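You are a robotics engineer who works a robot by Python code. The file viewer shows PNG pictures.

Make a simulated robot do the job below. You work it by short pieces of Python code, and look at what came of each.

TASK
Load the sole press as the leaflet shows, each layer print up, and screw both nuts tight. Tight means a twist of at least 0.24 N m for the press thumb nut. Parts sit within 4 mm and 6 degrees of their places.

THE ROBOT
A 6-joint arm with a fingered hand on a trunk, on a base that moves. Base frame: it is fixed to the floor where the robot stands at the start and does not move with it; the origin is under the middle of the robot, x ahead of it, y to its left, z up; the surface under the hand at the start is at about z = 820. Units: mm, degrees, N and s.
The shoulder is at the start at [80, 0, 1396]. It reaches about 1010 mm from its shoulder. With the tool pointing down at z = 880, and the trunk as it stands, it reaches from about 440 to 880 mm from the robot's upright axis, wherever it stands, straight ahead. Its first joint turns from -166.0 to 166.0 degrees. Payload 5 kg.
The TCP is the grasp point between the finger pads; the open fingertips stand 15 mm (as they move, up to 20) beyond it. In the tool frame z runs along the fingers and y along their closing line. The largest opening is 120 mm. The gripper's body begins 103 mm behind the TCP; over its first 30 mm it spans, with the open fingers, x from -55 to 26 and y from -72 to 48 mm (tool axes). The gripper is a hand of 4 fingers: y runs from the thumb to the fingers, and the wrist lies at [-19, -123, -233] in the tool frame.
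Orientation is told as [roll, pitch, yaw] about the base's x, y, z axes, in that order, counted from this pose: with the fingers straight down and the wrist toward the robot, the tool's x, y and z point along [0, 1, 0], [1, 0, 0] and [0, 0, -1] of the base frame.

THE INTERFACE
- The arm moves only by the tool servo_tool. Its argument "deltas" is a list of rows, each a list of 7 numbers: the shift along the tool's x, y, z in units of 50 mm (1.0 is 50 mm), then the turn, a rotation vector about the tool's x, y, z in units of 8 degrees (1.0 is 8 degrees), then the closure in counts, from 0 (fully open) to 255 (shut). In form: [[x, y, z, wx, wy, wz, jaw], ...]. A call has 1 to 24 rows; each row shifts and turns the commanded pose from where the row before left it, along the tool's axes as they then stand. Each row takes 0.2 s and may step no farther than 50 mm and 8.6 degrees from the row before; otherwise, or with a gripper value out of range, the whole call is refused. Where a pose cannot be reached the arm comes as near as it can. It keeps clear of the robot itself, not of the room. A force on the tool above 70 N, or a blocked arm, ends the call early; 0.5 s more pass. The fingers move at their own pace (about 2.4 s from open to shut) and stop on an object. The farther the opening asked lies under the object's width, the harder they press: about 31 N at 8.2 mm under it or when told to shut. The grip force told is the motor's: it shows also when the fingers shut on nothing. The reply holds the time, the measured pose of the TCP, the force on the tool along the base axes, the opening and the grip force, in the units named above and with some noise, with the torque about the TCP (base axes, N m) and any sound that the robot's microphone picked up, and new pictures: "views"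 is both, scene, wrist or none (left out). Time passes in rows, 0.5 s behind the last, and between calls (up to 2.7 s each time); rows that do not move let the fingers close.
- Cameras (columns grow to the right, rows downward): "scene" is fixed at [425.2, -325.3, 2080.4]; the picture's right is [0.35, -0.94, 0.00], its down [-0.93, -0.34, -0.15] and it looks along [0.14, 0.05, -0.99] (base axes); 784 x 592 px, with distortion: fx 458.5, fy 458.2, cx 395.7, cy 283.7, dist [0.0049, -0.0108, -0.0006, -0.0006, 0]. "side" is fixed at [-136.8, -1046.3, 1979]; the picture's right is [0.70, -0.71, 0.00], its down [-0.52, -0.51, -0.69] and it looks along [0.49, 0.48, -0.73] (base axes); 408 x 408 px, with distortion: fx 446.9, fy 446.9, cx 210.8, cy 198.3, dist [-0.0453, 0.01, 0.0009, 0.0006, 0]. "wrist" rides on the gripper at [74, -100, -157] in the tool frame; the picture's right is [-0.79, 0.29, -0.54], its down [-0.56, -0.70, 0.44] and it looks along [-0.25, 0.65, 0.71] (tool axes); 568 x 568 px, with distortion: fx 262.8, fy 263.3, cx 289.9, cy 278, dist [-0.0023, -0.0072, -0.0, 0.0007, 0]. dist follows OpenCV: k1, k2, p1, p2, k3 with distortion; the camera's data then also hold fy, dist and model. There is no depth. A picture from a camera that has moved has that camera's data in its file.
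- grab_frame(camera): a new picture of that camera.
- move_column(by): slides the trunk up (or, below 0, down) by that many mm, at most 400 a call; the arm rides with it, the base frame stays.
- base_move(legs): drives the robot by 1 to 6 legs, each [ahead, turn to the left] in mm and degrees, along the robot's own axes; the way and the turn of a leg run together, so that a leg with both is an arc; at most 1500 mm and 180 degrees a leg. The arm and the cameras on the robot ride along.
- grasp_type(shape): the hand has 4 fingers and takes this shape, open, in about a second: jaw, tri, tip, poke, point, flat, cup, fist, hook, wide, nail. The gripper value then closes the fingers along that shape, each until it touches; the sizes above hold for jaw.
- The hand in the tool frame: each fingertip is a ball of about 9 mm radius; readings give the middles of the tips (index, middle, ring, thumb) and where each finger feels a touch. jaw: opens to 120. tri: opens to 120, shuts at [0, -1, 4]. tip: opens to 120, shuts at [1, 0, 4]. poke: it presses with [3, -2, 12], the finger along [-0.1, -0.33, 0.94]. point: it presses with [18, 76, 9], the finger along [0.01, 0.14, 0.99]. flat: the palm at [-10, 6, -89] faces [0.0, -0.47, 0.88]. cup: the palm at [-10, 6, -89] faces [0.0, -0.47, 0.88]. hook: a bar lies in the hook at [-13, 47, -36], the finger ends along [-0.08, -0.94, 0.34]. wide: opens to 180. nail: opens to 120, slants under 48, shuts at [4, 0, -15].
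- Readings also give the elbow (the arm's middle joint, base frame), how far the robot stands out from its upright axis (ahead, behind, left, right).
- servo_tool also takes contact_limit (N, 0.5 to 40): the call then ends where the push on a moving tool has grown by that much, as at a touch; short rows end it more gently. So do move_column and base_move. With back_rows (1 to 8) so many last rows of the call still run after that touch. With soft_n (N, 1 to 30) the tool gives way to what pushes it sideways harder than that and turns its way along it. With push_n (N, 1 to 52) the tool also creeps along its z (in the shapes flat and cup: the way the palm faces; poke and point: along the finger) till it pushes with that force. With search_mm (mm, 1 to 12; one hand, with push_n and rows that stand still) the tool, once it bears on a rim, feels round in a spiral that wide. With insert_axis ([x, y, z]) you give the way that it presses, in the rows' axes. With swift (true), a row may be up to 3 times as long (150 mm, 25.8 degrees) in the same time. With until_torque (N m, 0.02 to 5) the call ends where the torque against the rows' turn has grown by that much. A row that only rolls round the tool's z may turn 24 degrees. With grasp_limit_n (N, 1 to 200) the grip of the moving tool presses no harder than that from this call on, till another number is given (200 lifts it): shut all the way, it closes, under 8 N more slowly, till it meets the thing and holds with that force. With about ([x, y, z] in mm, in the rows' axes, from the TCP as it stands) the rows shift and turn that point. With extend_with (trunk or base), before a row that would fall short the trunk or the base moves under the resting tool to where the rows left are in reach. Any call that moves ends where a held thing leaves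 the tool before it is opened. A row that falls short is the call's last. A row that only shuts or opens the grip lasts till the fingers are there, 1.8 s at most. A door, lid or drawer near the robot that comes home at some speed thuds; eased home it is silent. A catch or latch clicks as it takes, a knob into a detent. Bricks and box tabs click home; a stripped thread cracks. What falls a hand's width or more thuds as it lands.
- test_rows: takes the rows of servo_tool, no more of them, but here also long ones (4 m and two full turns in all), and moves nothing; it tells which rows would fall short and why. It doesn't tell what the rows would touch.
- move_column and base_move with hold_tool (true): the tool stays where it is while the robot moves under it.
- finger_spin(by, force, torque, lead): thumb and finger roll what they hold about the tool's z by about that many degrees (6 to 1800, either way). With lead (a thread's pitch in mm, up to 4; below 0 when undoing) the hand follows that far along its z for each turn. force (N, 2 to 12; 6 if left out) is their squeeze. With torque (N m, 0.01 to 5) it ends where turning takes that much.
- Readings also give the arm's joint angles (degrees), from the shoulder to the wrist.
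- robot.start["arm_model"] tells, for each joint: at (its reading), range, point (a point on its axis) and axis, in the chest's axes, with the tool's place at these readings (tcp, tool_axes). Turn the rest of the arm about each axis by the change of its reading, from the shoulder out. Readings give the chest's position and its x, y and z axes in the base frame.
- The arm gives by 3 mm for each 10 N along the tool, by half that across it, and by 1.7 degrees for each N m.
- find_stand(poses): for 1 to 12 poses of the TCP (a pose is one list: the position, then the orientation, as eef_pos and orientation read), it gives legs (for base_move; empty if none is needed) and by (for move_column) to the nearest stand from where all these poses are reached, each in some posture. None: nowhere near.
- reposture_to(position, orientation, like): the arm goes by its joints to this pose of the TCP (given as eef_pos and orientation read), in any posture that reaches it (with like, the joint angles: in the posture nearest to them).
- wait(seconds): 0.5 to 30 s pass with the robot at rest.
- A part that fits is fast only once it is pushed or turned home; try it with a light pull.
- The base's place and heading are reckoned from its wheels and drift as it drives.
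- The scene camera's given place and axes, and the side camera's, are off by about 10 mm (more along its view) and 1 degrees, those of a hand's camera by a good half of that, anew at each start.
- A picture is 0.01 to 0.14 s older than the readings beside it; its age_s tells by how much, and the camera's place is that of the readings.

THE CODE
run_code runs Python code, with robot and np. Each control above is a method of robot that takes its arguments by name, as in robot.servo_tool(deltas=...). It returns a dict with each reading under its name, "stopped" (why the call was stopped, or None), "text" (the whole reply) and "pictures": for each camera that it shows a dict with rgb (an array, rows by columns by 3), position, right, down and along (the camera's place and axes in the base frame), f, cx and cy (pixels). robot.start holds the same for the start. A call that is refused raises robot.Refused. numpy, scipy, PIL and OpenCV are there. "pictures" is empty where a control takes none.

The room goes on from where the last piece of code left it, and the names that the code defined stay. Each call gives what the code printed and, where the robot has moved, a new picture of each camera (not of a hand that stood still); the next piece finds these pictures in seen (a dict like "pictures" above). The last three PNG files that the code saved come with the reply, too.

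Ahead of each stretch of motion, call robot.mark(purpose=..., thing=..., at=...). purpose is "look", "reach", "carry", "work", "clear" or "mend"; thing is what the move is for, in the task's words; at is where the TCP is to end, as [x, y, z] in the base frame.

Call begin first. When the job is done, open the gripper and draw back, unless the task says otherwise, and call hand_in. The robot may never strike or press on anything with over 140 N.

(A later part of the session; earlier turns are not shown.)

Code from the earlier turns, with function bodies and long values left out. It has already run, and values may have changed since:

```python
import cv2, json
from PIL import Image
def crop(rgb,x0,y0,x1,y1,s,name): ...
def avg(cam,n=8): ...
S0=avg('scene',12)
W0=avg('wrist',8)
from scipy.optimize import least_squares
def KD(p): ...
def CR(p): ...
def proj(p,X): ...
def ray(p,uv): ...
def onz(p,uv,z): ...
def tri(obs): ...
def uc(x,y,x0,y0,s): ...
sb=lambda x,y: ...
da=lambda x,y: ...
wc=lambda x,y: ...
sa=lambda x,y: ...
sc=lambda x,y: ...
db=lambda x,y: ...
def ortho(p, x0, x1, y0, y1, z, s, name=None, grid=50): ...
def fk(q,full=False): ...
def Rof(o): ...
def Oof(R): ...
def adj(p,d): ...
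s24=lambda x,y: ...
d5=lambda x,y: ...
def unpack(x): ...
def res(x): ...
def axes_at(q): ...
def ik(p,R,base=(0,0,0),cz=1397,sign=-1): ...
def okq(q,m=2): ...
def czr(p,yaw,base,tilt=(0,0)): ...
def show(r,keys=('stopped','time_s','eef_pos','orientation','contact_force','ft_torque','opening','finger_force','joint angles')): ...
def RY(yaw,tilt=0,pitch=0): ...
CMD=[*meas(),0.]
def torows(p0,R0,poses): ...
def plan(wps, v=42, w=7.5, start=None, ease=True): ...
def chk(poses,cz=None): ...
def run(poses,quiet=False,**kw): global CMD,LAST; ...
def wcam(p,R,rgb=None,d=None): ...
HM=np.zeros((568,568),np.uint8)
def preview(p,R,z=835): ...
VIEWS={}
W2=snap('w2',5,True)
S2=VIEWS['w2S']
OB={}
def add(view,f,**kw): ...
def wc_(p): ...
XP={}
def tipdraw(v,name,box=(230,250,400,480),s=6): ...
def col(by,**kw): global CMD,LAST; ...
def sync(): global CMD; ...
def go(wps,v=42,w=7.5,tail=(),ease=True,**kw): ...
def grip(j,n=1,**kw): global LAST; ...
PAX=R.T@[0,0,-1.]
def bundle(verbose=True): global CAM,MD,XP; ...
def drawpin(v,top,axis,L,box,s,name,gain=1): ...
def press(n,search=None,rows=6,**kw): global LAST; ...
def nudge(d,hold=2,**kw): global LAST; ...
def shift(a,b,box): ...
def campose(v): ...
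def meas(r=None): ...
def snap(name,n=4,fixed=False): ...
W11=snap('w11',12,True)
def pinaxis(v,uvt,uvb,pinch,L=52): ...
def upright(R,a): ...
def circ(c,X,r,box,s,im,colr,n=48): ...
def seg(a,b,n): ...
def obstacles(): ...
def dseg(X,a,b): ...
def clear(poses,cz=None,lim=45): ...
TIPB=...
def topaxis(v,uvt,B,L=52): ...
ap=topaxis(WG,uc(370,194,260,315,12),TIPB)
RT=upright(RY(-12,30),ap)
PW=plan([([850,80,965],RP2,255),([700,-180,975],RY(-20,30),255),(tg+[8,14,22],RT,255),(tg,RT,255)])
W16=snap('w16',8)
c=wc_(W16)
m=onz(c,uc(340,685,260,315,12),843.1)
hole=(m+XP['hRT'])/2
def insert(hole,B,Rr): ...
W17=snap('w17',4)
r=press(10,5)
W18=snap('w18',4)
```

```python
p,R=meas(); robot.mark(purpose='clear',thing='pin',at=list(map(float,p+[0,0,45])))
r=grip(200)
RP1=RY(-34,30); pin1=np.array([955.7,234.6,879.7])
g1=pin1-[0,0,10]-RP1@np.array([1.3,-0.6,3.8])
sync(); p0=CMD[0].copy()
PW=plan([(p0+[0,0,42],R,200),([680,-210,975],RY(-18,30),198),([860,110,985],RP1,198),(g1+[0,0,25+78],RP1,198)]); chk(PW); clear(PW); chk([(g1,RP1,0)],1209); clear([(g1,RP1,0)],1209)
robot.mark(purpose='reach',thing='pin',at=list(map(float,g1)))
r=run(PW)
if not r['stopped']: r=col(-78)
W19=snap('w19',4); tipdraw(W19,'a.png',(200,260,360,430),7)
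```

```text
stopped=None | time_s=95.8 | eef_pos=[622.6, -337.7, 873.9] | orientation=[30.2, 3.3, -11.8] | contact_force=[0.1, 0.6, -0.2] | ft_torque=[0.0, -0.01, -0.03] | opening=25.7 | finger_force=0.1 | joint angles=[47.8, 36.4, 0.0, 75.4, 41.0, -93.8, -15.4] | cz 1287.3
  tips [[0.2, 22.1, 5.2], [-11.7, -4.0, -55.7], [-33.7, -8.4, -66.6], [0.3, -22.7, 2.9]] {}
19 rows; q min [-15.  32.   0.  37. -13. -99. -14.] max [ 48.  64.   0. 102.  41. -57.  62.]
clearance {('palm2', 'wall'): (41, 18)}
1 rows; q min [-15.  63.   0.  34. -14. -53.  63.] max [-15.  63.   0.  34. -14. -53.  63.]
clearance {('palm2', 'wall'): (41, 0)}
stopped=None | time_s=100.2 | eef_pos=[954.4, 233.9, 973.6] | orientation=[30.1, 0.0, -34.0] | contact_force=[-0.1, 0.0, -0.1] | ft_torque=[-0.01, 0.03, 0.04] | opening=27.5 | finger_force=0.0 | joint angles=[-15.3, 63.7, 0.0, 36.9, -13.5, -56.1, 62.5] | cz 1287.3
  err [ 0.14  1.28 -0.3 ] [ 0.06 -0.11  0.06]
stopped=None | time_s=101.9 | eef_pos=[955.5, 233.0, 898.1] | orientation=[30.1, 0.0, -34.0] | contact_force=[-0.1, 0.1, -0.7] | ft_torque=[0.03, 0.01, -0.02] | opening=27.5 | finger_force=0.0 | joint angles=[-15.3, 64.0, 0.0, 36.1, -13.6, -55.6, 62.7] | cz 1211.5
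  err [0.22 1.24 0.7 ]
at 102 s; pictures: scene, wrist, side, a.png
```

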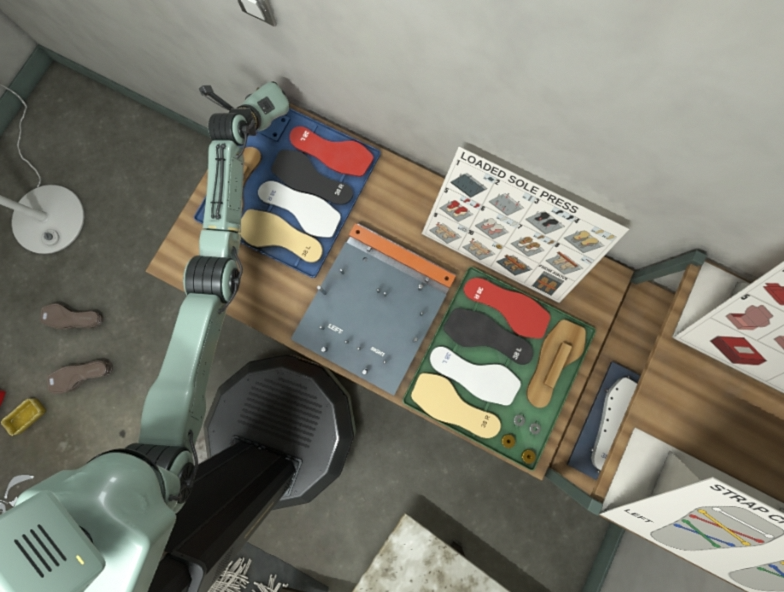

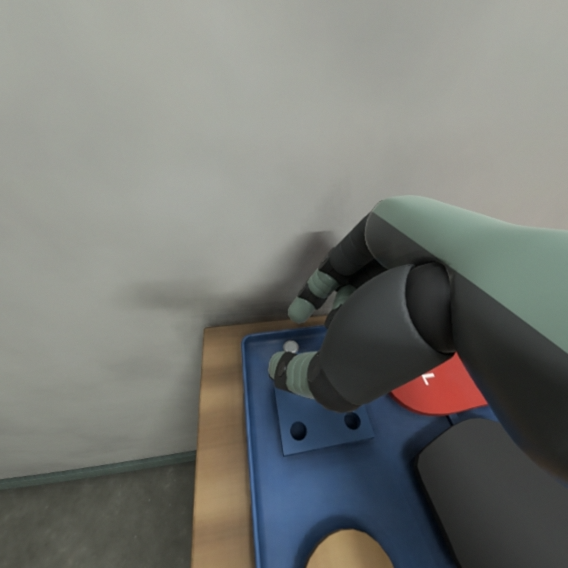

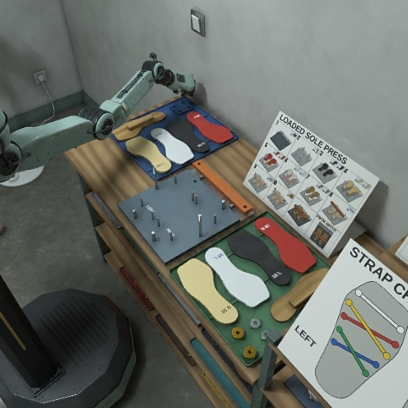

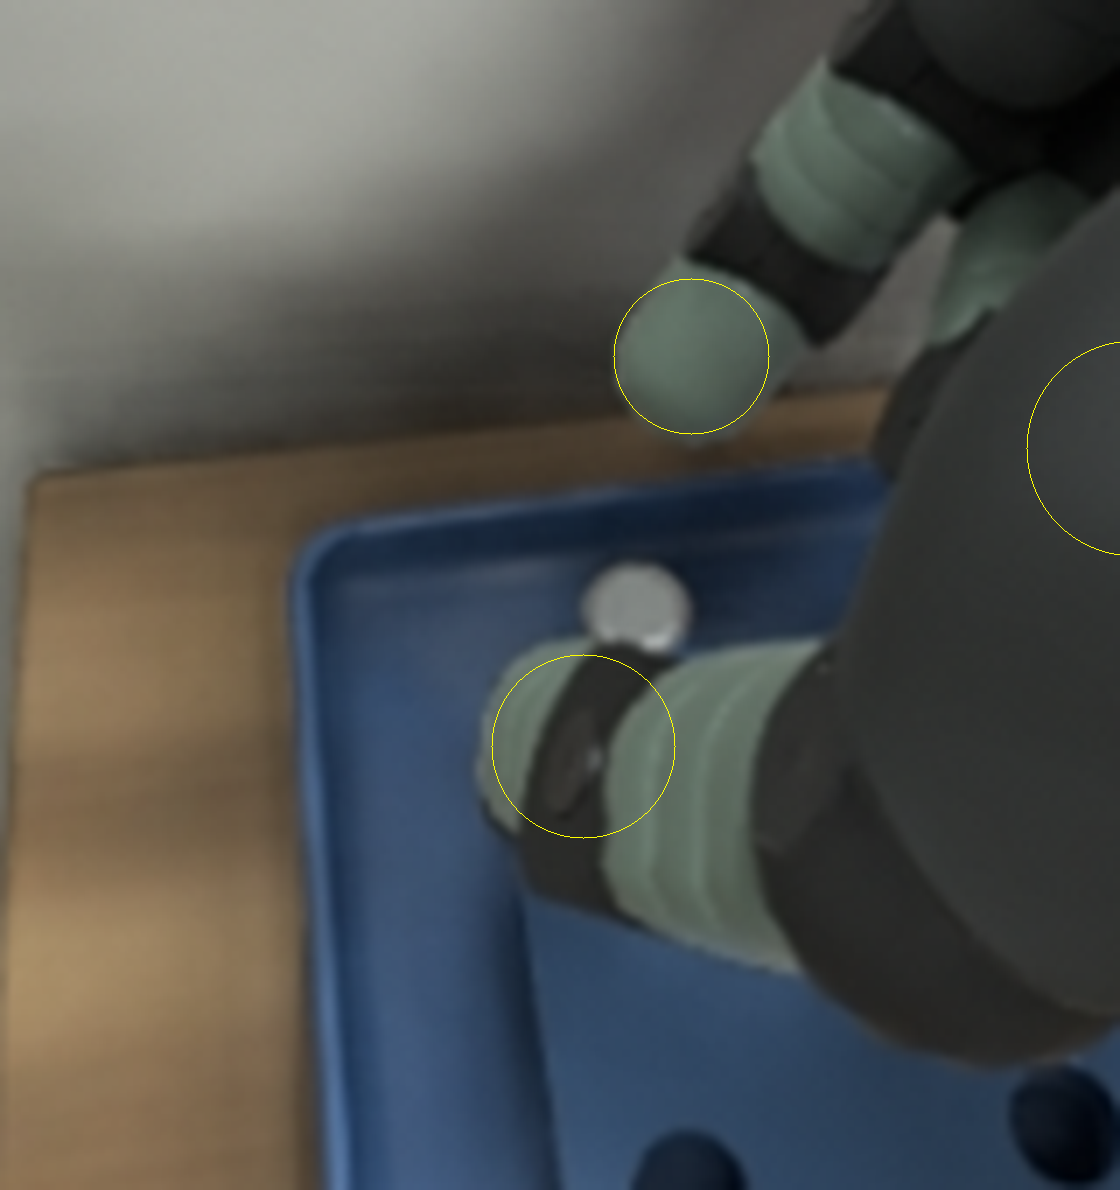

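```python
c=wc_(W19); m=onz(c,uc(637,606,200,260,7),879.7); print(m,pin1); pin1=(pin1+m)/2
g1=pin1-[0,0,10]-RP1@np.array([1.3,-0.8,3.8])
r=go([(g1,RP1,200)],v=18)
if not r['stopped'] and np.linalg.norm(r['contact_force'])<3:
    r=grip(255); PG=meas(); WG=snap('g1',6); print('axis in tool',PG[1].T@(pin1-[0,0,10]-PG[0]))
    TIPB=PG[1].T@(pin1-[0,0,52.5]-PG[0]); RT=RY(-28,30); tg=XP['hLT']+[0,0,45]-RT@TIPB
    robot.mark(purpose='carry',thing='pin',at=list(map(float,tg-[0,0,57])))
    if r['finger_force']>8:
        r=col(125); sync()
        PW=plan([([760,-10,990],RT,255),(tg+[10,14,22],RT,255),(tg,RT,255)]); chk(PW); clear(PW+[(tg-[0,0,57],RT,255)])
        r=run(PW); print(r['fingertips'],r['touch'])
        W20=snap('w20',8); drawpin(W20,TIPB-52*PAX,[(PAX,(255,255,0))],52,(260,315,320,395),12,'a.png',1.4)
```

```text
[955.65 234.8  879.7 ] [955.7 234.6 879.7]
stopped=None | time_s=102.6 | eef_pos=[954.6, 230.7, 871.3] | orientation=[30.1, 0.0, -34.0] | contact_force=[-0.2, -0.8, -1.1] | ft_torque=[0.0, 0.02, -0.02] | opening=25.9 | finger_force=0.0 | joint angles=[-15.1, 63.4, 0.0, 33.1, -14.1, -52.0, 63.6] | cz 1211.6
  err [-0.13 -1.2  -1.74] [ 0.08 -0.03  0.07]
stopped=None | time_s=104.1 | eef_pos=[954.4, 230.8, 871.3] | orientation=[30.1, 0.0, -34.0] | contact_force=[-0.1, 0.7, 0.4] | ft_torque=[-0.01, 0.02, 0.0] | opening=7.1 | finger_force=13.9 | joint angles=[-15.1, 63.3, 0.0, 33.1, -14.1, -52.1, 63.6] | cz 1211.5
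  tips [[2.1, 10.7, 5.1], [-10.7, -4.9, -61.7], [-33.0, -7.8, -71.0], [0.5, -14.6, 2.7]] {'touch': [[2.0, 5.0, 5.2], None, None, [0.9, -7.0, 3.6]]}
axis in tool [ 3.19 -1.13  2.88]
stopped=None | time_s=106.2 | eef_pos=[954.7, 230.1, 994.9] | orientation=[29.7, 0.3, -34.0] | contact_force=[0.8, -0.4, -0.5] | ft_torque=[0.03, 0.0, 0.0] | opening=7.7 | finger_force=14.0 | joint angles=[-15.1, 63.8, 0.0, 32.7, -14.1, -52.6, 63.4] | cz 1332.8
  err [ 0.65 -1.58 -1.68]
14 rows; q min [-14.  17.   0.  45. -12. -89.  15.] max [ 31.  58.   0. 110.  26. -58.  60.]
clearance {}
stopped=None | time_s=109.5 | eef_pos=[641.7, -171.2, 930.0] | orientation=[30.3, 0.0, -28.3] | contact_force=[-0.3, 0.3, -1.4] | ft_torque=[0.0, 0.08, -0.01] | opening=7.4 | finger_force=14.7 | joint angles=[30.8, 16.9, 0.0, 108.8, 25.5, -85.8, 15.3] | cz 1332.8
  err [-0.85  2.25 -1.92] [ 0.14 -0.19 -0.23]
[[1.4, 10.9, 4.7], [-11.6, -2.8, -70.0], [-32.6, -4.2, -77.9], [0.9, -14.3, 2.9]] [[2.1, 5.4, 5.4], None, None, [1.7, -7.4, 4.8]]
at 109 s; pictures: scene, wrist, side, a.png
```

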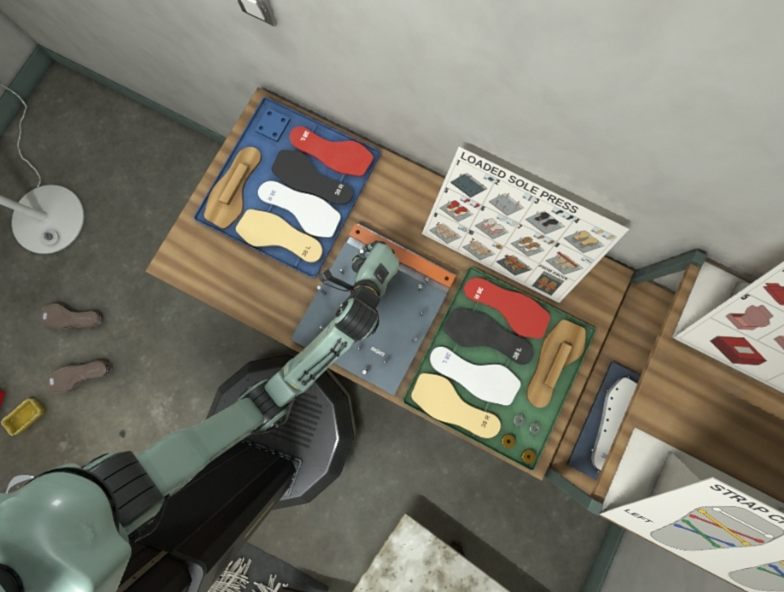

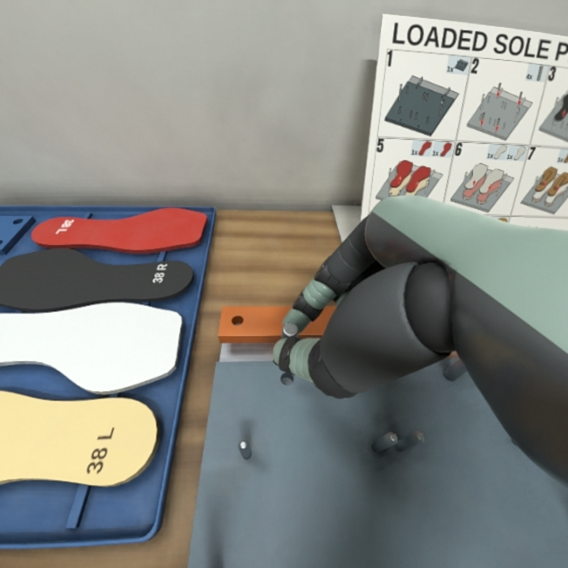

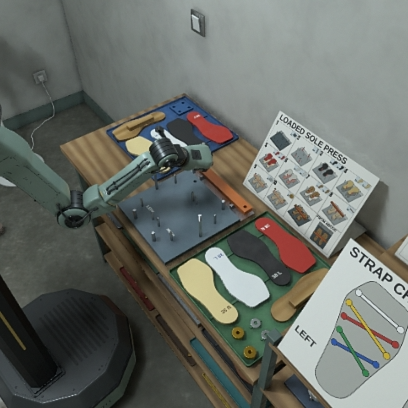

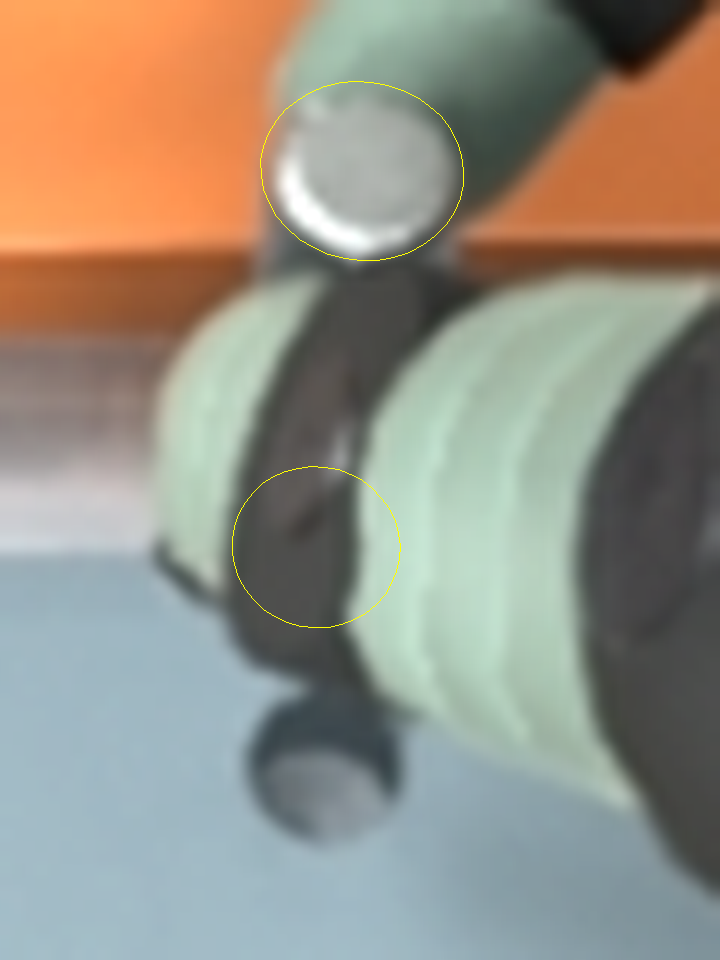

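```python
c=wc_(W20); m=onz(c,uc(325,766,260,315,12),843.1); print(m,XP['hLT']); hole=.7*m+.3*XP['hLT']
r=insert(hole,TIPB,RT)
```

```text
[ 643.37 -170.78  843.1 ] [ 644.   -170.1   843.18]
stopped=None | time_s=110.6 | eef_pos=[643.7, -176.3, 894.2] | orientation=[30.0, -0.3, -27.7] | contact_force=[0.0, -0.4, -0.9] | ft_torque=[0.03, 0.0, 0.0] | opening=7.4 | finger_force=14.4 | joint angles=[31.1, 15.0, 0.0, 104.9, 25.9, -80.7, 11.8] | cz 1332.8
  err [-0.41 -0.83  1.65] [-0.29 -0.23  0.27]
tip off [-0.25 -1.04  6.63]
stopped=stopped in row 8: the force on the tool changed by as much as was asked; the commanded pose now lies on the row's line, as far along as the tool got | time_s=113.0 | eef_pos=[642.5, -174.7, 875.2] | orientation=[30.0, -0.3, -27.7] | contact_force=[-0.7, -0.5, 2.3] | ft_torque=[0.02, 0.03, -0.06] | opening=7.2 | finger_force=14.0 | joint angles=[30.9, 14.0, 0.0, 102.9, 26.0, -77.9, 10.7] | cz 1334.8
  err [ 1.27 -1.1   4.01] [-0.09  0.03  0.01]
tip off [  1.24  -1.17 -11.87] [[2.5, 4.1, 4.4], None, None, [0.6, -7.5, 4.3]]
at 113 s; pictures: scene, wrist, side
```

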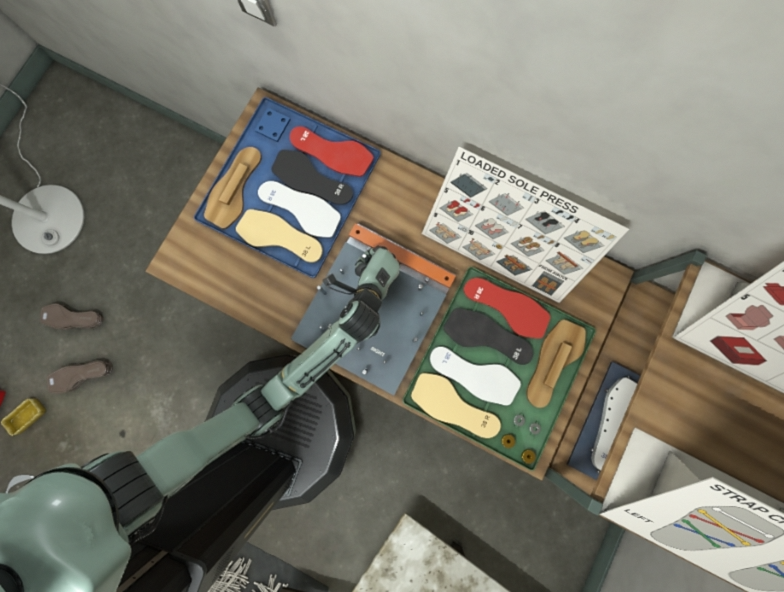

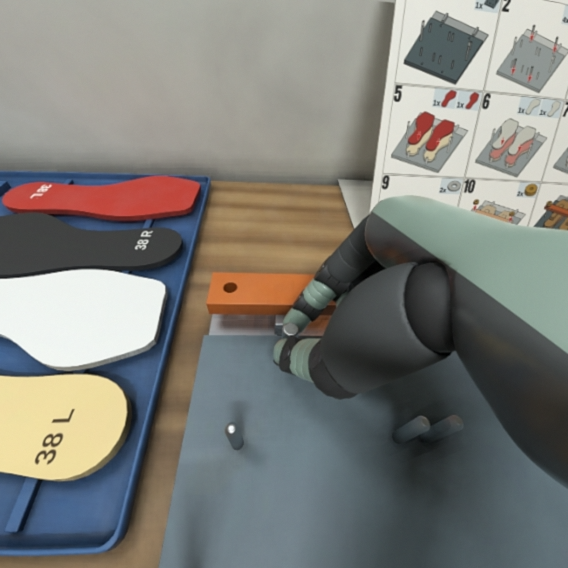

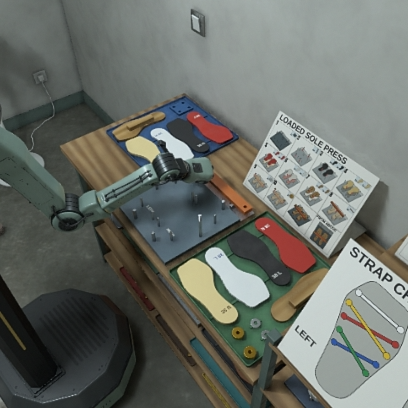

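```python
W21=snap('w21',8)
add('w11',lambda x,y:uc(x,y,260,315,14),hLH=(352,832))
add('w20',lambda x,y:uc(x,y,260,315,12),hLT=(325,766))
add('w16',lambda x,y:uc(x,y,260,315,12),hRT=(340,685))
add('w15',lambda x,y:uc(x,y,200,260,7),pin1=(212,691),pin2=(624,619))
OB['blkFR'].pop('w2'); OB['leafBL'].pop('w6')
bundle(['hLT','hRT','hLH','hRH','studL','studR','gLo','gLi','gRi','gRo','gHLo','gHLi','gHRi','gHRo','barL','barR'])
ortho(wc_(W2),570,980,-110,250,840,3.5,'a.png',50);
ortho(CAM['S']|{'rgb':S2['rgb']},270,730,-820,-390,840,3.2,'b.png',50);
crop(W11['rgb'],0,110,230,290,6,'c.png')
```

```text
cost 48.8 
 [[  3.69  -5.08 -13.1   -0.27   0.08  -1.08]
 [ -1.4    4.05   0.04   0.41   0.08   0.15]
 [ -0.26  -1.37   4.59  -0.24  -0.43   0.19]] sd mount [0.53 0.63 1.15 0.09 0.08 0.06]
hLT [ 643.77 -170.53  843.05] sd [0.7 0.5 1.2] 6 
hRT [ 618.29 -336.6   842.95] sd [0.8 0.6 1.2] 6 
hLH [ 381.05 -155.05  843.01] sd [0.7 0.6 1.2] 4 
hRH [ 362.82 -272.82  842.98] sd [0.8 0.7 1.2] 3 
barL [ 705.18 -128.44  863.35] sd [0.7 0.5 1.1] 5 
barR [ 663.89 -395.01  863.33] sd [0.9 0.7 1.1] 4 
gLi [ 572.84 -234.49  884.18] sd [0.8 0.6 1.2] 4 
gRi [ 569.63 -254.57  884.23] sd [0.8 0.6 1.2] 4 
gRo [ 551.94 -362.12  884.18] sd [0.8 0.7 1.2] 4 
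studR [ 480.11 -367.13  944.59] sd [0.8 0.7 1.2] 4 
plTL [ 672.66 -104.14  842.96] sd [0.8 0.6 1.2] 4 {'w2': [0.5, -0.5]}
plTR [ 625.95 -409.7   842.93] sd [0.9 0.8 1.2] 3 {'S': [0.1, -0.8]}
barFL [ 690.4  -107.91  863.37] sd [0.9 0.6 1.1] 2 {'w0': [-0.8, 0.4]}
studL [ 520.88 -100.87  944.48] sd [1.  0.7 1.2] 2 
gLo [ 588.23 -126.57  884.17] sd [0.9 0.6 1.2] 3 
gHLo [ 431.47 -129.07  884.15] sd [0.8 0.7 1.2] 3 
gHLi [ 418.46 -202.37  884.2 ] sd [0.8 0.6 1.2] 2 
gHRi [ 413.2  -238.81  884.16] sd [0.8 0.7 1.2] 3 
gHRo [ 403.94 -313.56  884.18] sd [1.1 1.  1.2] 1
at 113 s; pictures: a.png, b.png, c.png
```

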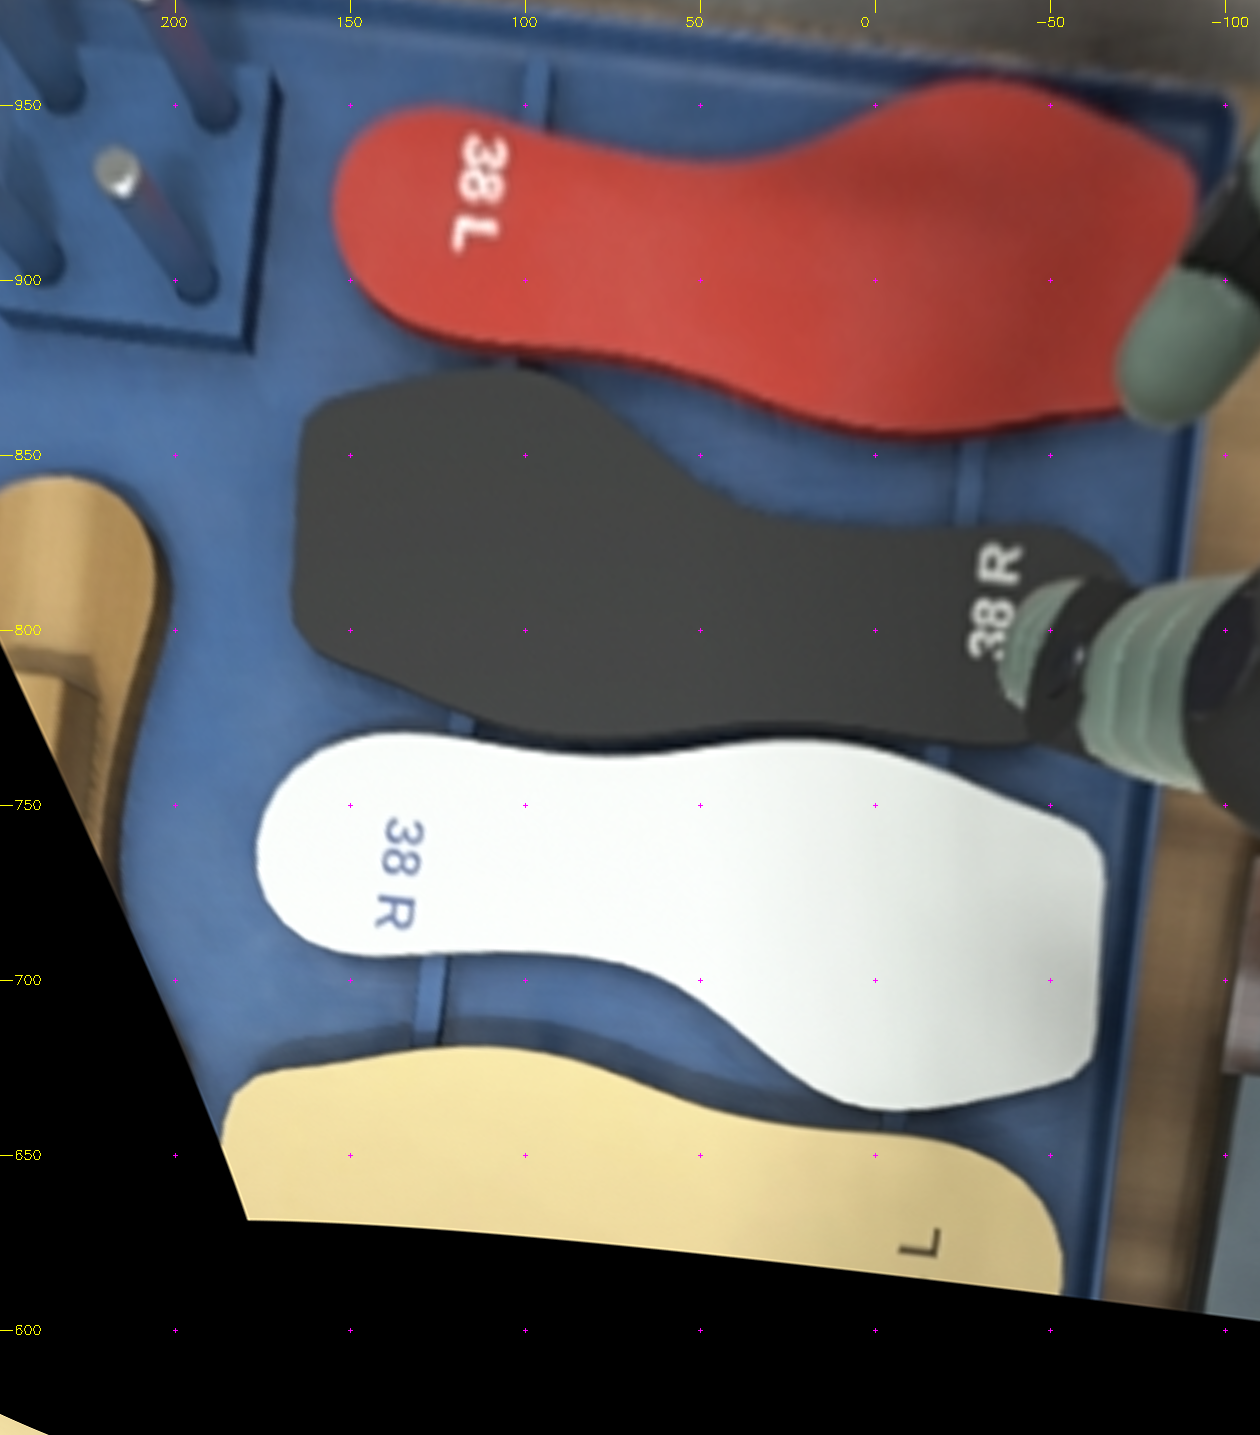

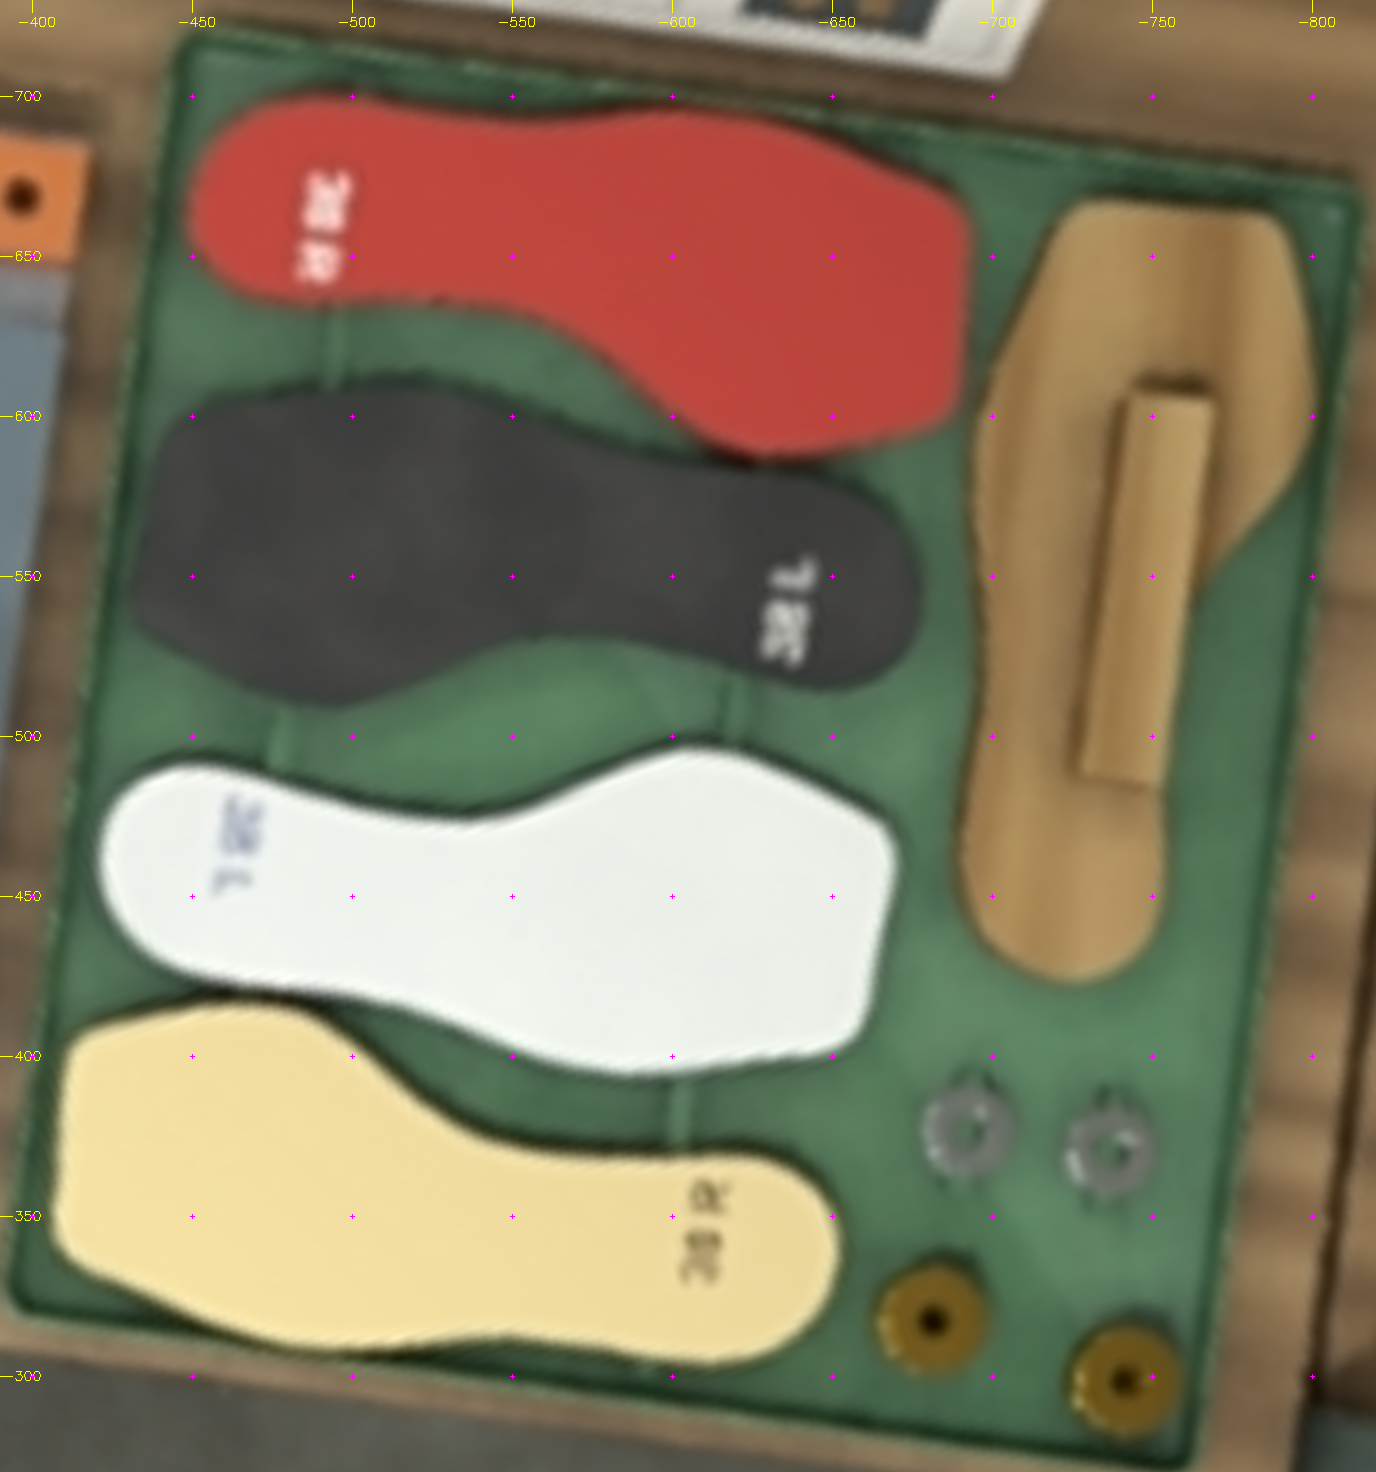

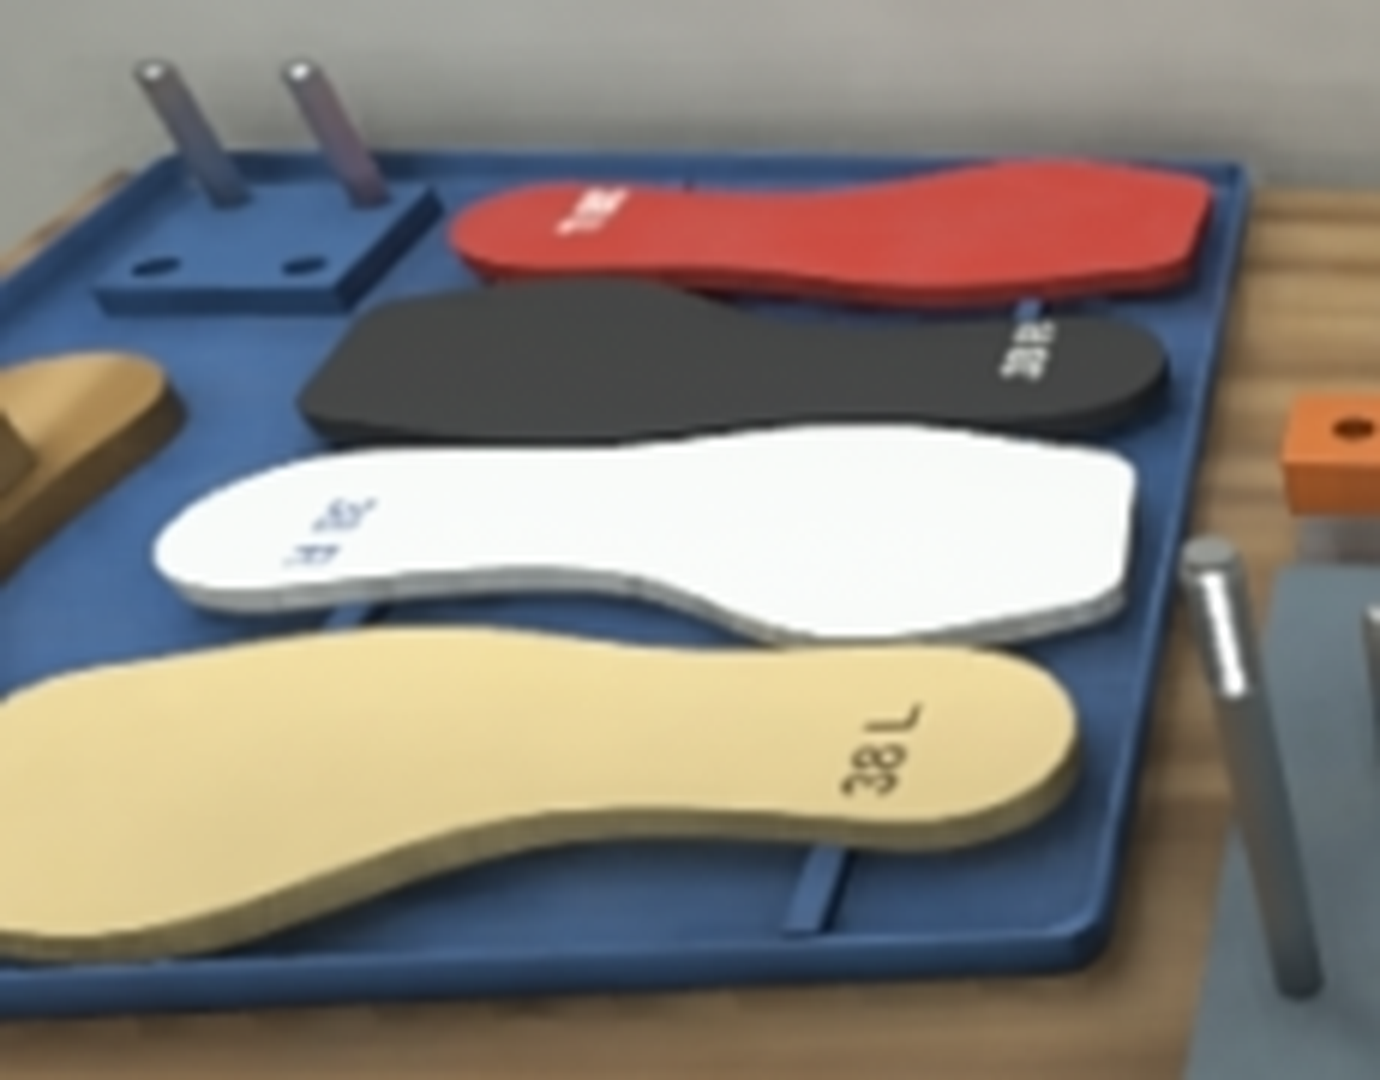

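```python
from scipy.ndimage import map_coordinates, gaussian_filter1d, gaussian_filter
def samp(im,uv):
    return np.stack([map_coordinates(im[...,k].astype(np.float32),[uv[...,1],uv[...,0]],order=1,mode='nearest') for k in range(3)],-1)
def resamp(C,n):
    C=np.vstack([C,C[:1]]); s=np.r_[0,np.cumsum(np.linalg.norm(np.diff(C,axis=0),axis=1))]; t=np.linspace(0,s[-1],n,endpoint=False)
    return np.c_[np.interp(t,s,C[:,0]),np.interp(t,s,C[:,1])]
def normals(C):
    t=np.roll(C,-1,0)-np.roll(C,1,0); t/=np.linalg.norm(t,axis=1,keepdims=True); n=np.c_[t[:,1],-t[:,0]]
    return n if np.sum((C-C.mean(0))*n)>0 else -n
def outline(c,z,box,maskf,seed,s=4):
    x0,x1,y0,y1=box; im=ortho(c,x0,x1,y0,y1,z,s); m=maskf(im.astype(float)).astype(np.uint8)
    n,lab=cv2.connectedComponents(m); m=(lab==lab[int((x1-seed[0])*s),int((y1-seed[1])*s)]).astype(np.uint8)
    ct=max(cv2.findContours(m,cv2.RETR_EXTERNAL,cv2.CHAIN_APPROX_NONE)[0],key=len)[:,0].astype(float)
    C=np.c_[x1-ct[:,1]/s,y1-ct[:,0]/s]; C=gaussian_filter1d(resamp(C,1200),3,axis=0,mode='wrap'); return resamp(C,160)
def edges(c,X3,N3,rng=3.,mask=None):
    uv=proj(c,X3); d=proj(c,X3+N3*.5)-uv; tg=np.roll(uv,-1,0)-np.roll(uv,1,0); n=np.c_[tg[:,1],-tg[:,0]]; n/=np.linalg.norm(n,axis=1,keepdims=True)+1e-9; n*=np.sign(np.sum(n*d,1))[:,None]
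    t=np.arange(-rng-1,rng+1.01,.2); pr=samp(c['rgb'],uv[:,None]+t[None,:,None]*n[:,None]); g=np.linalg.norm(gaussian_filter1d(pr,2.5,axis=1,order=1),axis=2)*5
    g[:,:5]=0; g[:,-5:]=0; k=np.argmax(g*np.exp(-(t/(rng*1.3))**2/2),1); i=np.arange(len(k))
    a,b,cc=g[i,k-1],g[i,k],g[i,np.minimum(k+1,len(t)-1)]; off=t[k]+.2*np.clip(.5*(a-cc)/(a-2*b+cc-1e-9),-1,1)
    H,W=c['rgb'].shape[:2]; ok=(b>6)&(uv[:,0]>4)&(uv[:,1]>4)&(uv[:,0]<W-5)&(uv[:,1]<H-5)&(k>5)&(k<len(t)-6)&((X3-c['position'])@c['along']>20)
    if mask is not None: ok&=mask[np.clip(uv[:,1].astype(int),0,H-1),np.clip(uv[:,0].astype(int),0,W-1)]==0
    return uv+off[:,None]*n,n,ok
c2=wc_(W2); ZW=838
C0=outline(c2,ZW,(650,790,-80,190),lambda im:im.min(2)>150,(730,60))
for it in range(2):
    e,n,ok=edges(c2,np.c_[C0,np.full(160,ZW)],np.c_[normals(C0),np.zeros(160)],1.5); C1=onz(c2,e,ZW)[:,:2]; C0=resamp(gaussian_filter1d(np.where(ok[:,None],C1,C0),.5,axis=0,mode='wrap'),160)
def cen(C):
    M=cv2.moments(C.astype(np.float32)); return np.array([M['m10'],M['m01']])/M['m00']
def R2(a): a=np.radians(a); return np.array([[np.cos(a),-np.sin(a)],[np.sin(a),np.cos(a)]])
c0=cen(C0); TPL=(C0-c0)@R2(-97.6)     # right sole, toe to +x
print(c0,TPL.min(0),TPL.max(0))
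def shape(side,tpl=None):
    t=TPL if tpl is None else tpl
    return t if side=='R' else t*[1,-1]
def place(side,ps,tpl=None):
    C=shape(side,tpl)@R2(ps[2]).T+ps[:2]; return np.c_[C,np.full(len(C),ps[3])],np.c_[normals(C),np.zeros(len(C))]
HM2=np.zeros((568,568),np.uint8); cv2.fillPoly(HM2,[np.array([[568,224],[410,190],[365,205],[285,310],[265,360],[275,392],[345,418],[455,360],[490,425],[568,495]])],1)
def fitsole(side,ps,views,fixz=False,rngs=(4,2.5,1.5,1.5),far=False,verbose=True,tpl=None):
    ps=np.array(ps,float)
    for rng in rngs:
        X3,N3=place(side,ps,tpl); E=[]
        for c,mask in views:
            e,n,ok=edges(c,X3,N3,rng,mask)
            if far: ok&=np.sum((c['position']-X3)*N3,1)<.12*np.linalg.norm(c['position']-X3,axis=1)
            E.append((e,n,ok))
        def f(x):
            X,_=place(side,np.r_[x[:3],ps[3] if fixz else x[3]],tpl); return np.concatenate([np.sum((proj(c,X)-e)*n,1)[ok] for (c,_),(e,n,ok) in zip(views,E)]+[[(x[3]-ps[3])*.01]])
        s=least_squares(f,ps,loss='cauchy',f_scale=.35); ps=np.r_[s.x[:3],ps[3] if fixz else s.x[3]]
    if verbose: print(ps,'n',[int(o.sum()) for _,_,o in E],'med',np.median(abs(s.fun)).round(2))
    return ps
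SC=lambda v:CAM['S']|{'rgb':v['rgb']}; DC=lambda v:CAM['D']|{'rgb':v['rgb']}
VB=[(wc_(VIEWS[k]),HM2) for k in ('w2','w11','w12','w16','w20','w21','w6')]+[(SC(S0),None),(wc_(W0),HM)]
SO={}
for k,side,ps in (('whR','R',[*c0,-97.6,838]),('blkR','R',[811,62,82.4,838]),('redL','L',[906,16,-97.6,838]),('tanL','L',[630,82,82.4,840])):
    print(k,end=' '); SO[k]=(side,fitsole(side,ps,VB,rngs=(6,4,2.5,1.5,1.5),far=(k=='blkR')))
def draw(c,items,box,s,name,gain=1):
    im=np.array(crop(np.clip(c['rgb']*float(gain),0,255).astype(np.uint8),*box,s,name))
    for X in items: cv2.polylines(im,[np.round((proj(c,X)-box[:2]+.5)*s*8-4).astype(np.int32)],True,(0,255,0),1,cv2.LINE_AA,3)
    Image.fromarray(im).save(name)
draw(wc_(W11),[place(*SO[k])[0] for k in SO],(0,110,230,290),6,'a.png'); draw(c2,[place(*SO[k])[0] for k in SO],(0,230,330,568),3.5,'b.png')
```

```text
[724.71  42.97] [-135.34  -55.27] [110.93  47.6 ]
whR [723.85  42.86 -97.96 839.84] n [157, 160, 158, 69, 116, 88, 96, 160, 40] med 0.33
blkR [812.72  58.87  82.38 839.8 ] n [78, 75, 76, 61, 71, 61, 50, 82, 55] med 0.43
redL [906.98  21.24 -96.13 840.11] n [141, 160, 160, 160, 160, 151, 137, 160, 159] med 0.27
tanL [629.88  80.72  83.61 841.78] n [73, 130, 111, 16, 77, 35, 52, 160, 0] med 0.26
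at 113 s; pictures: a.png, b.png
```

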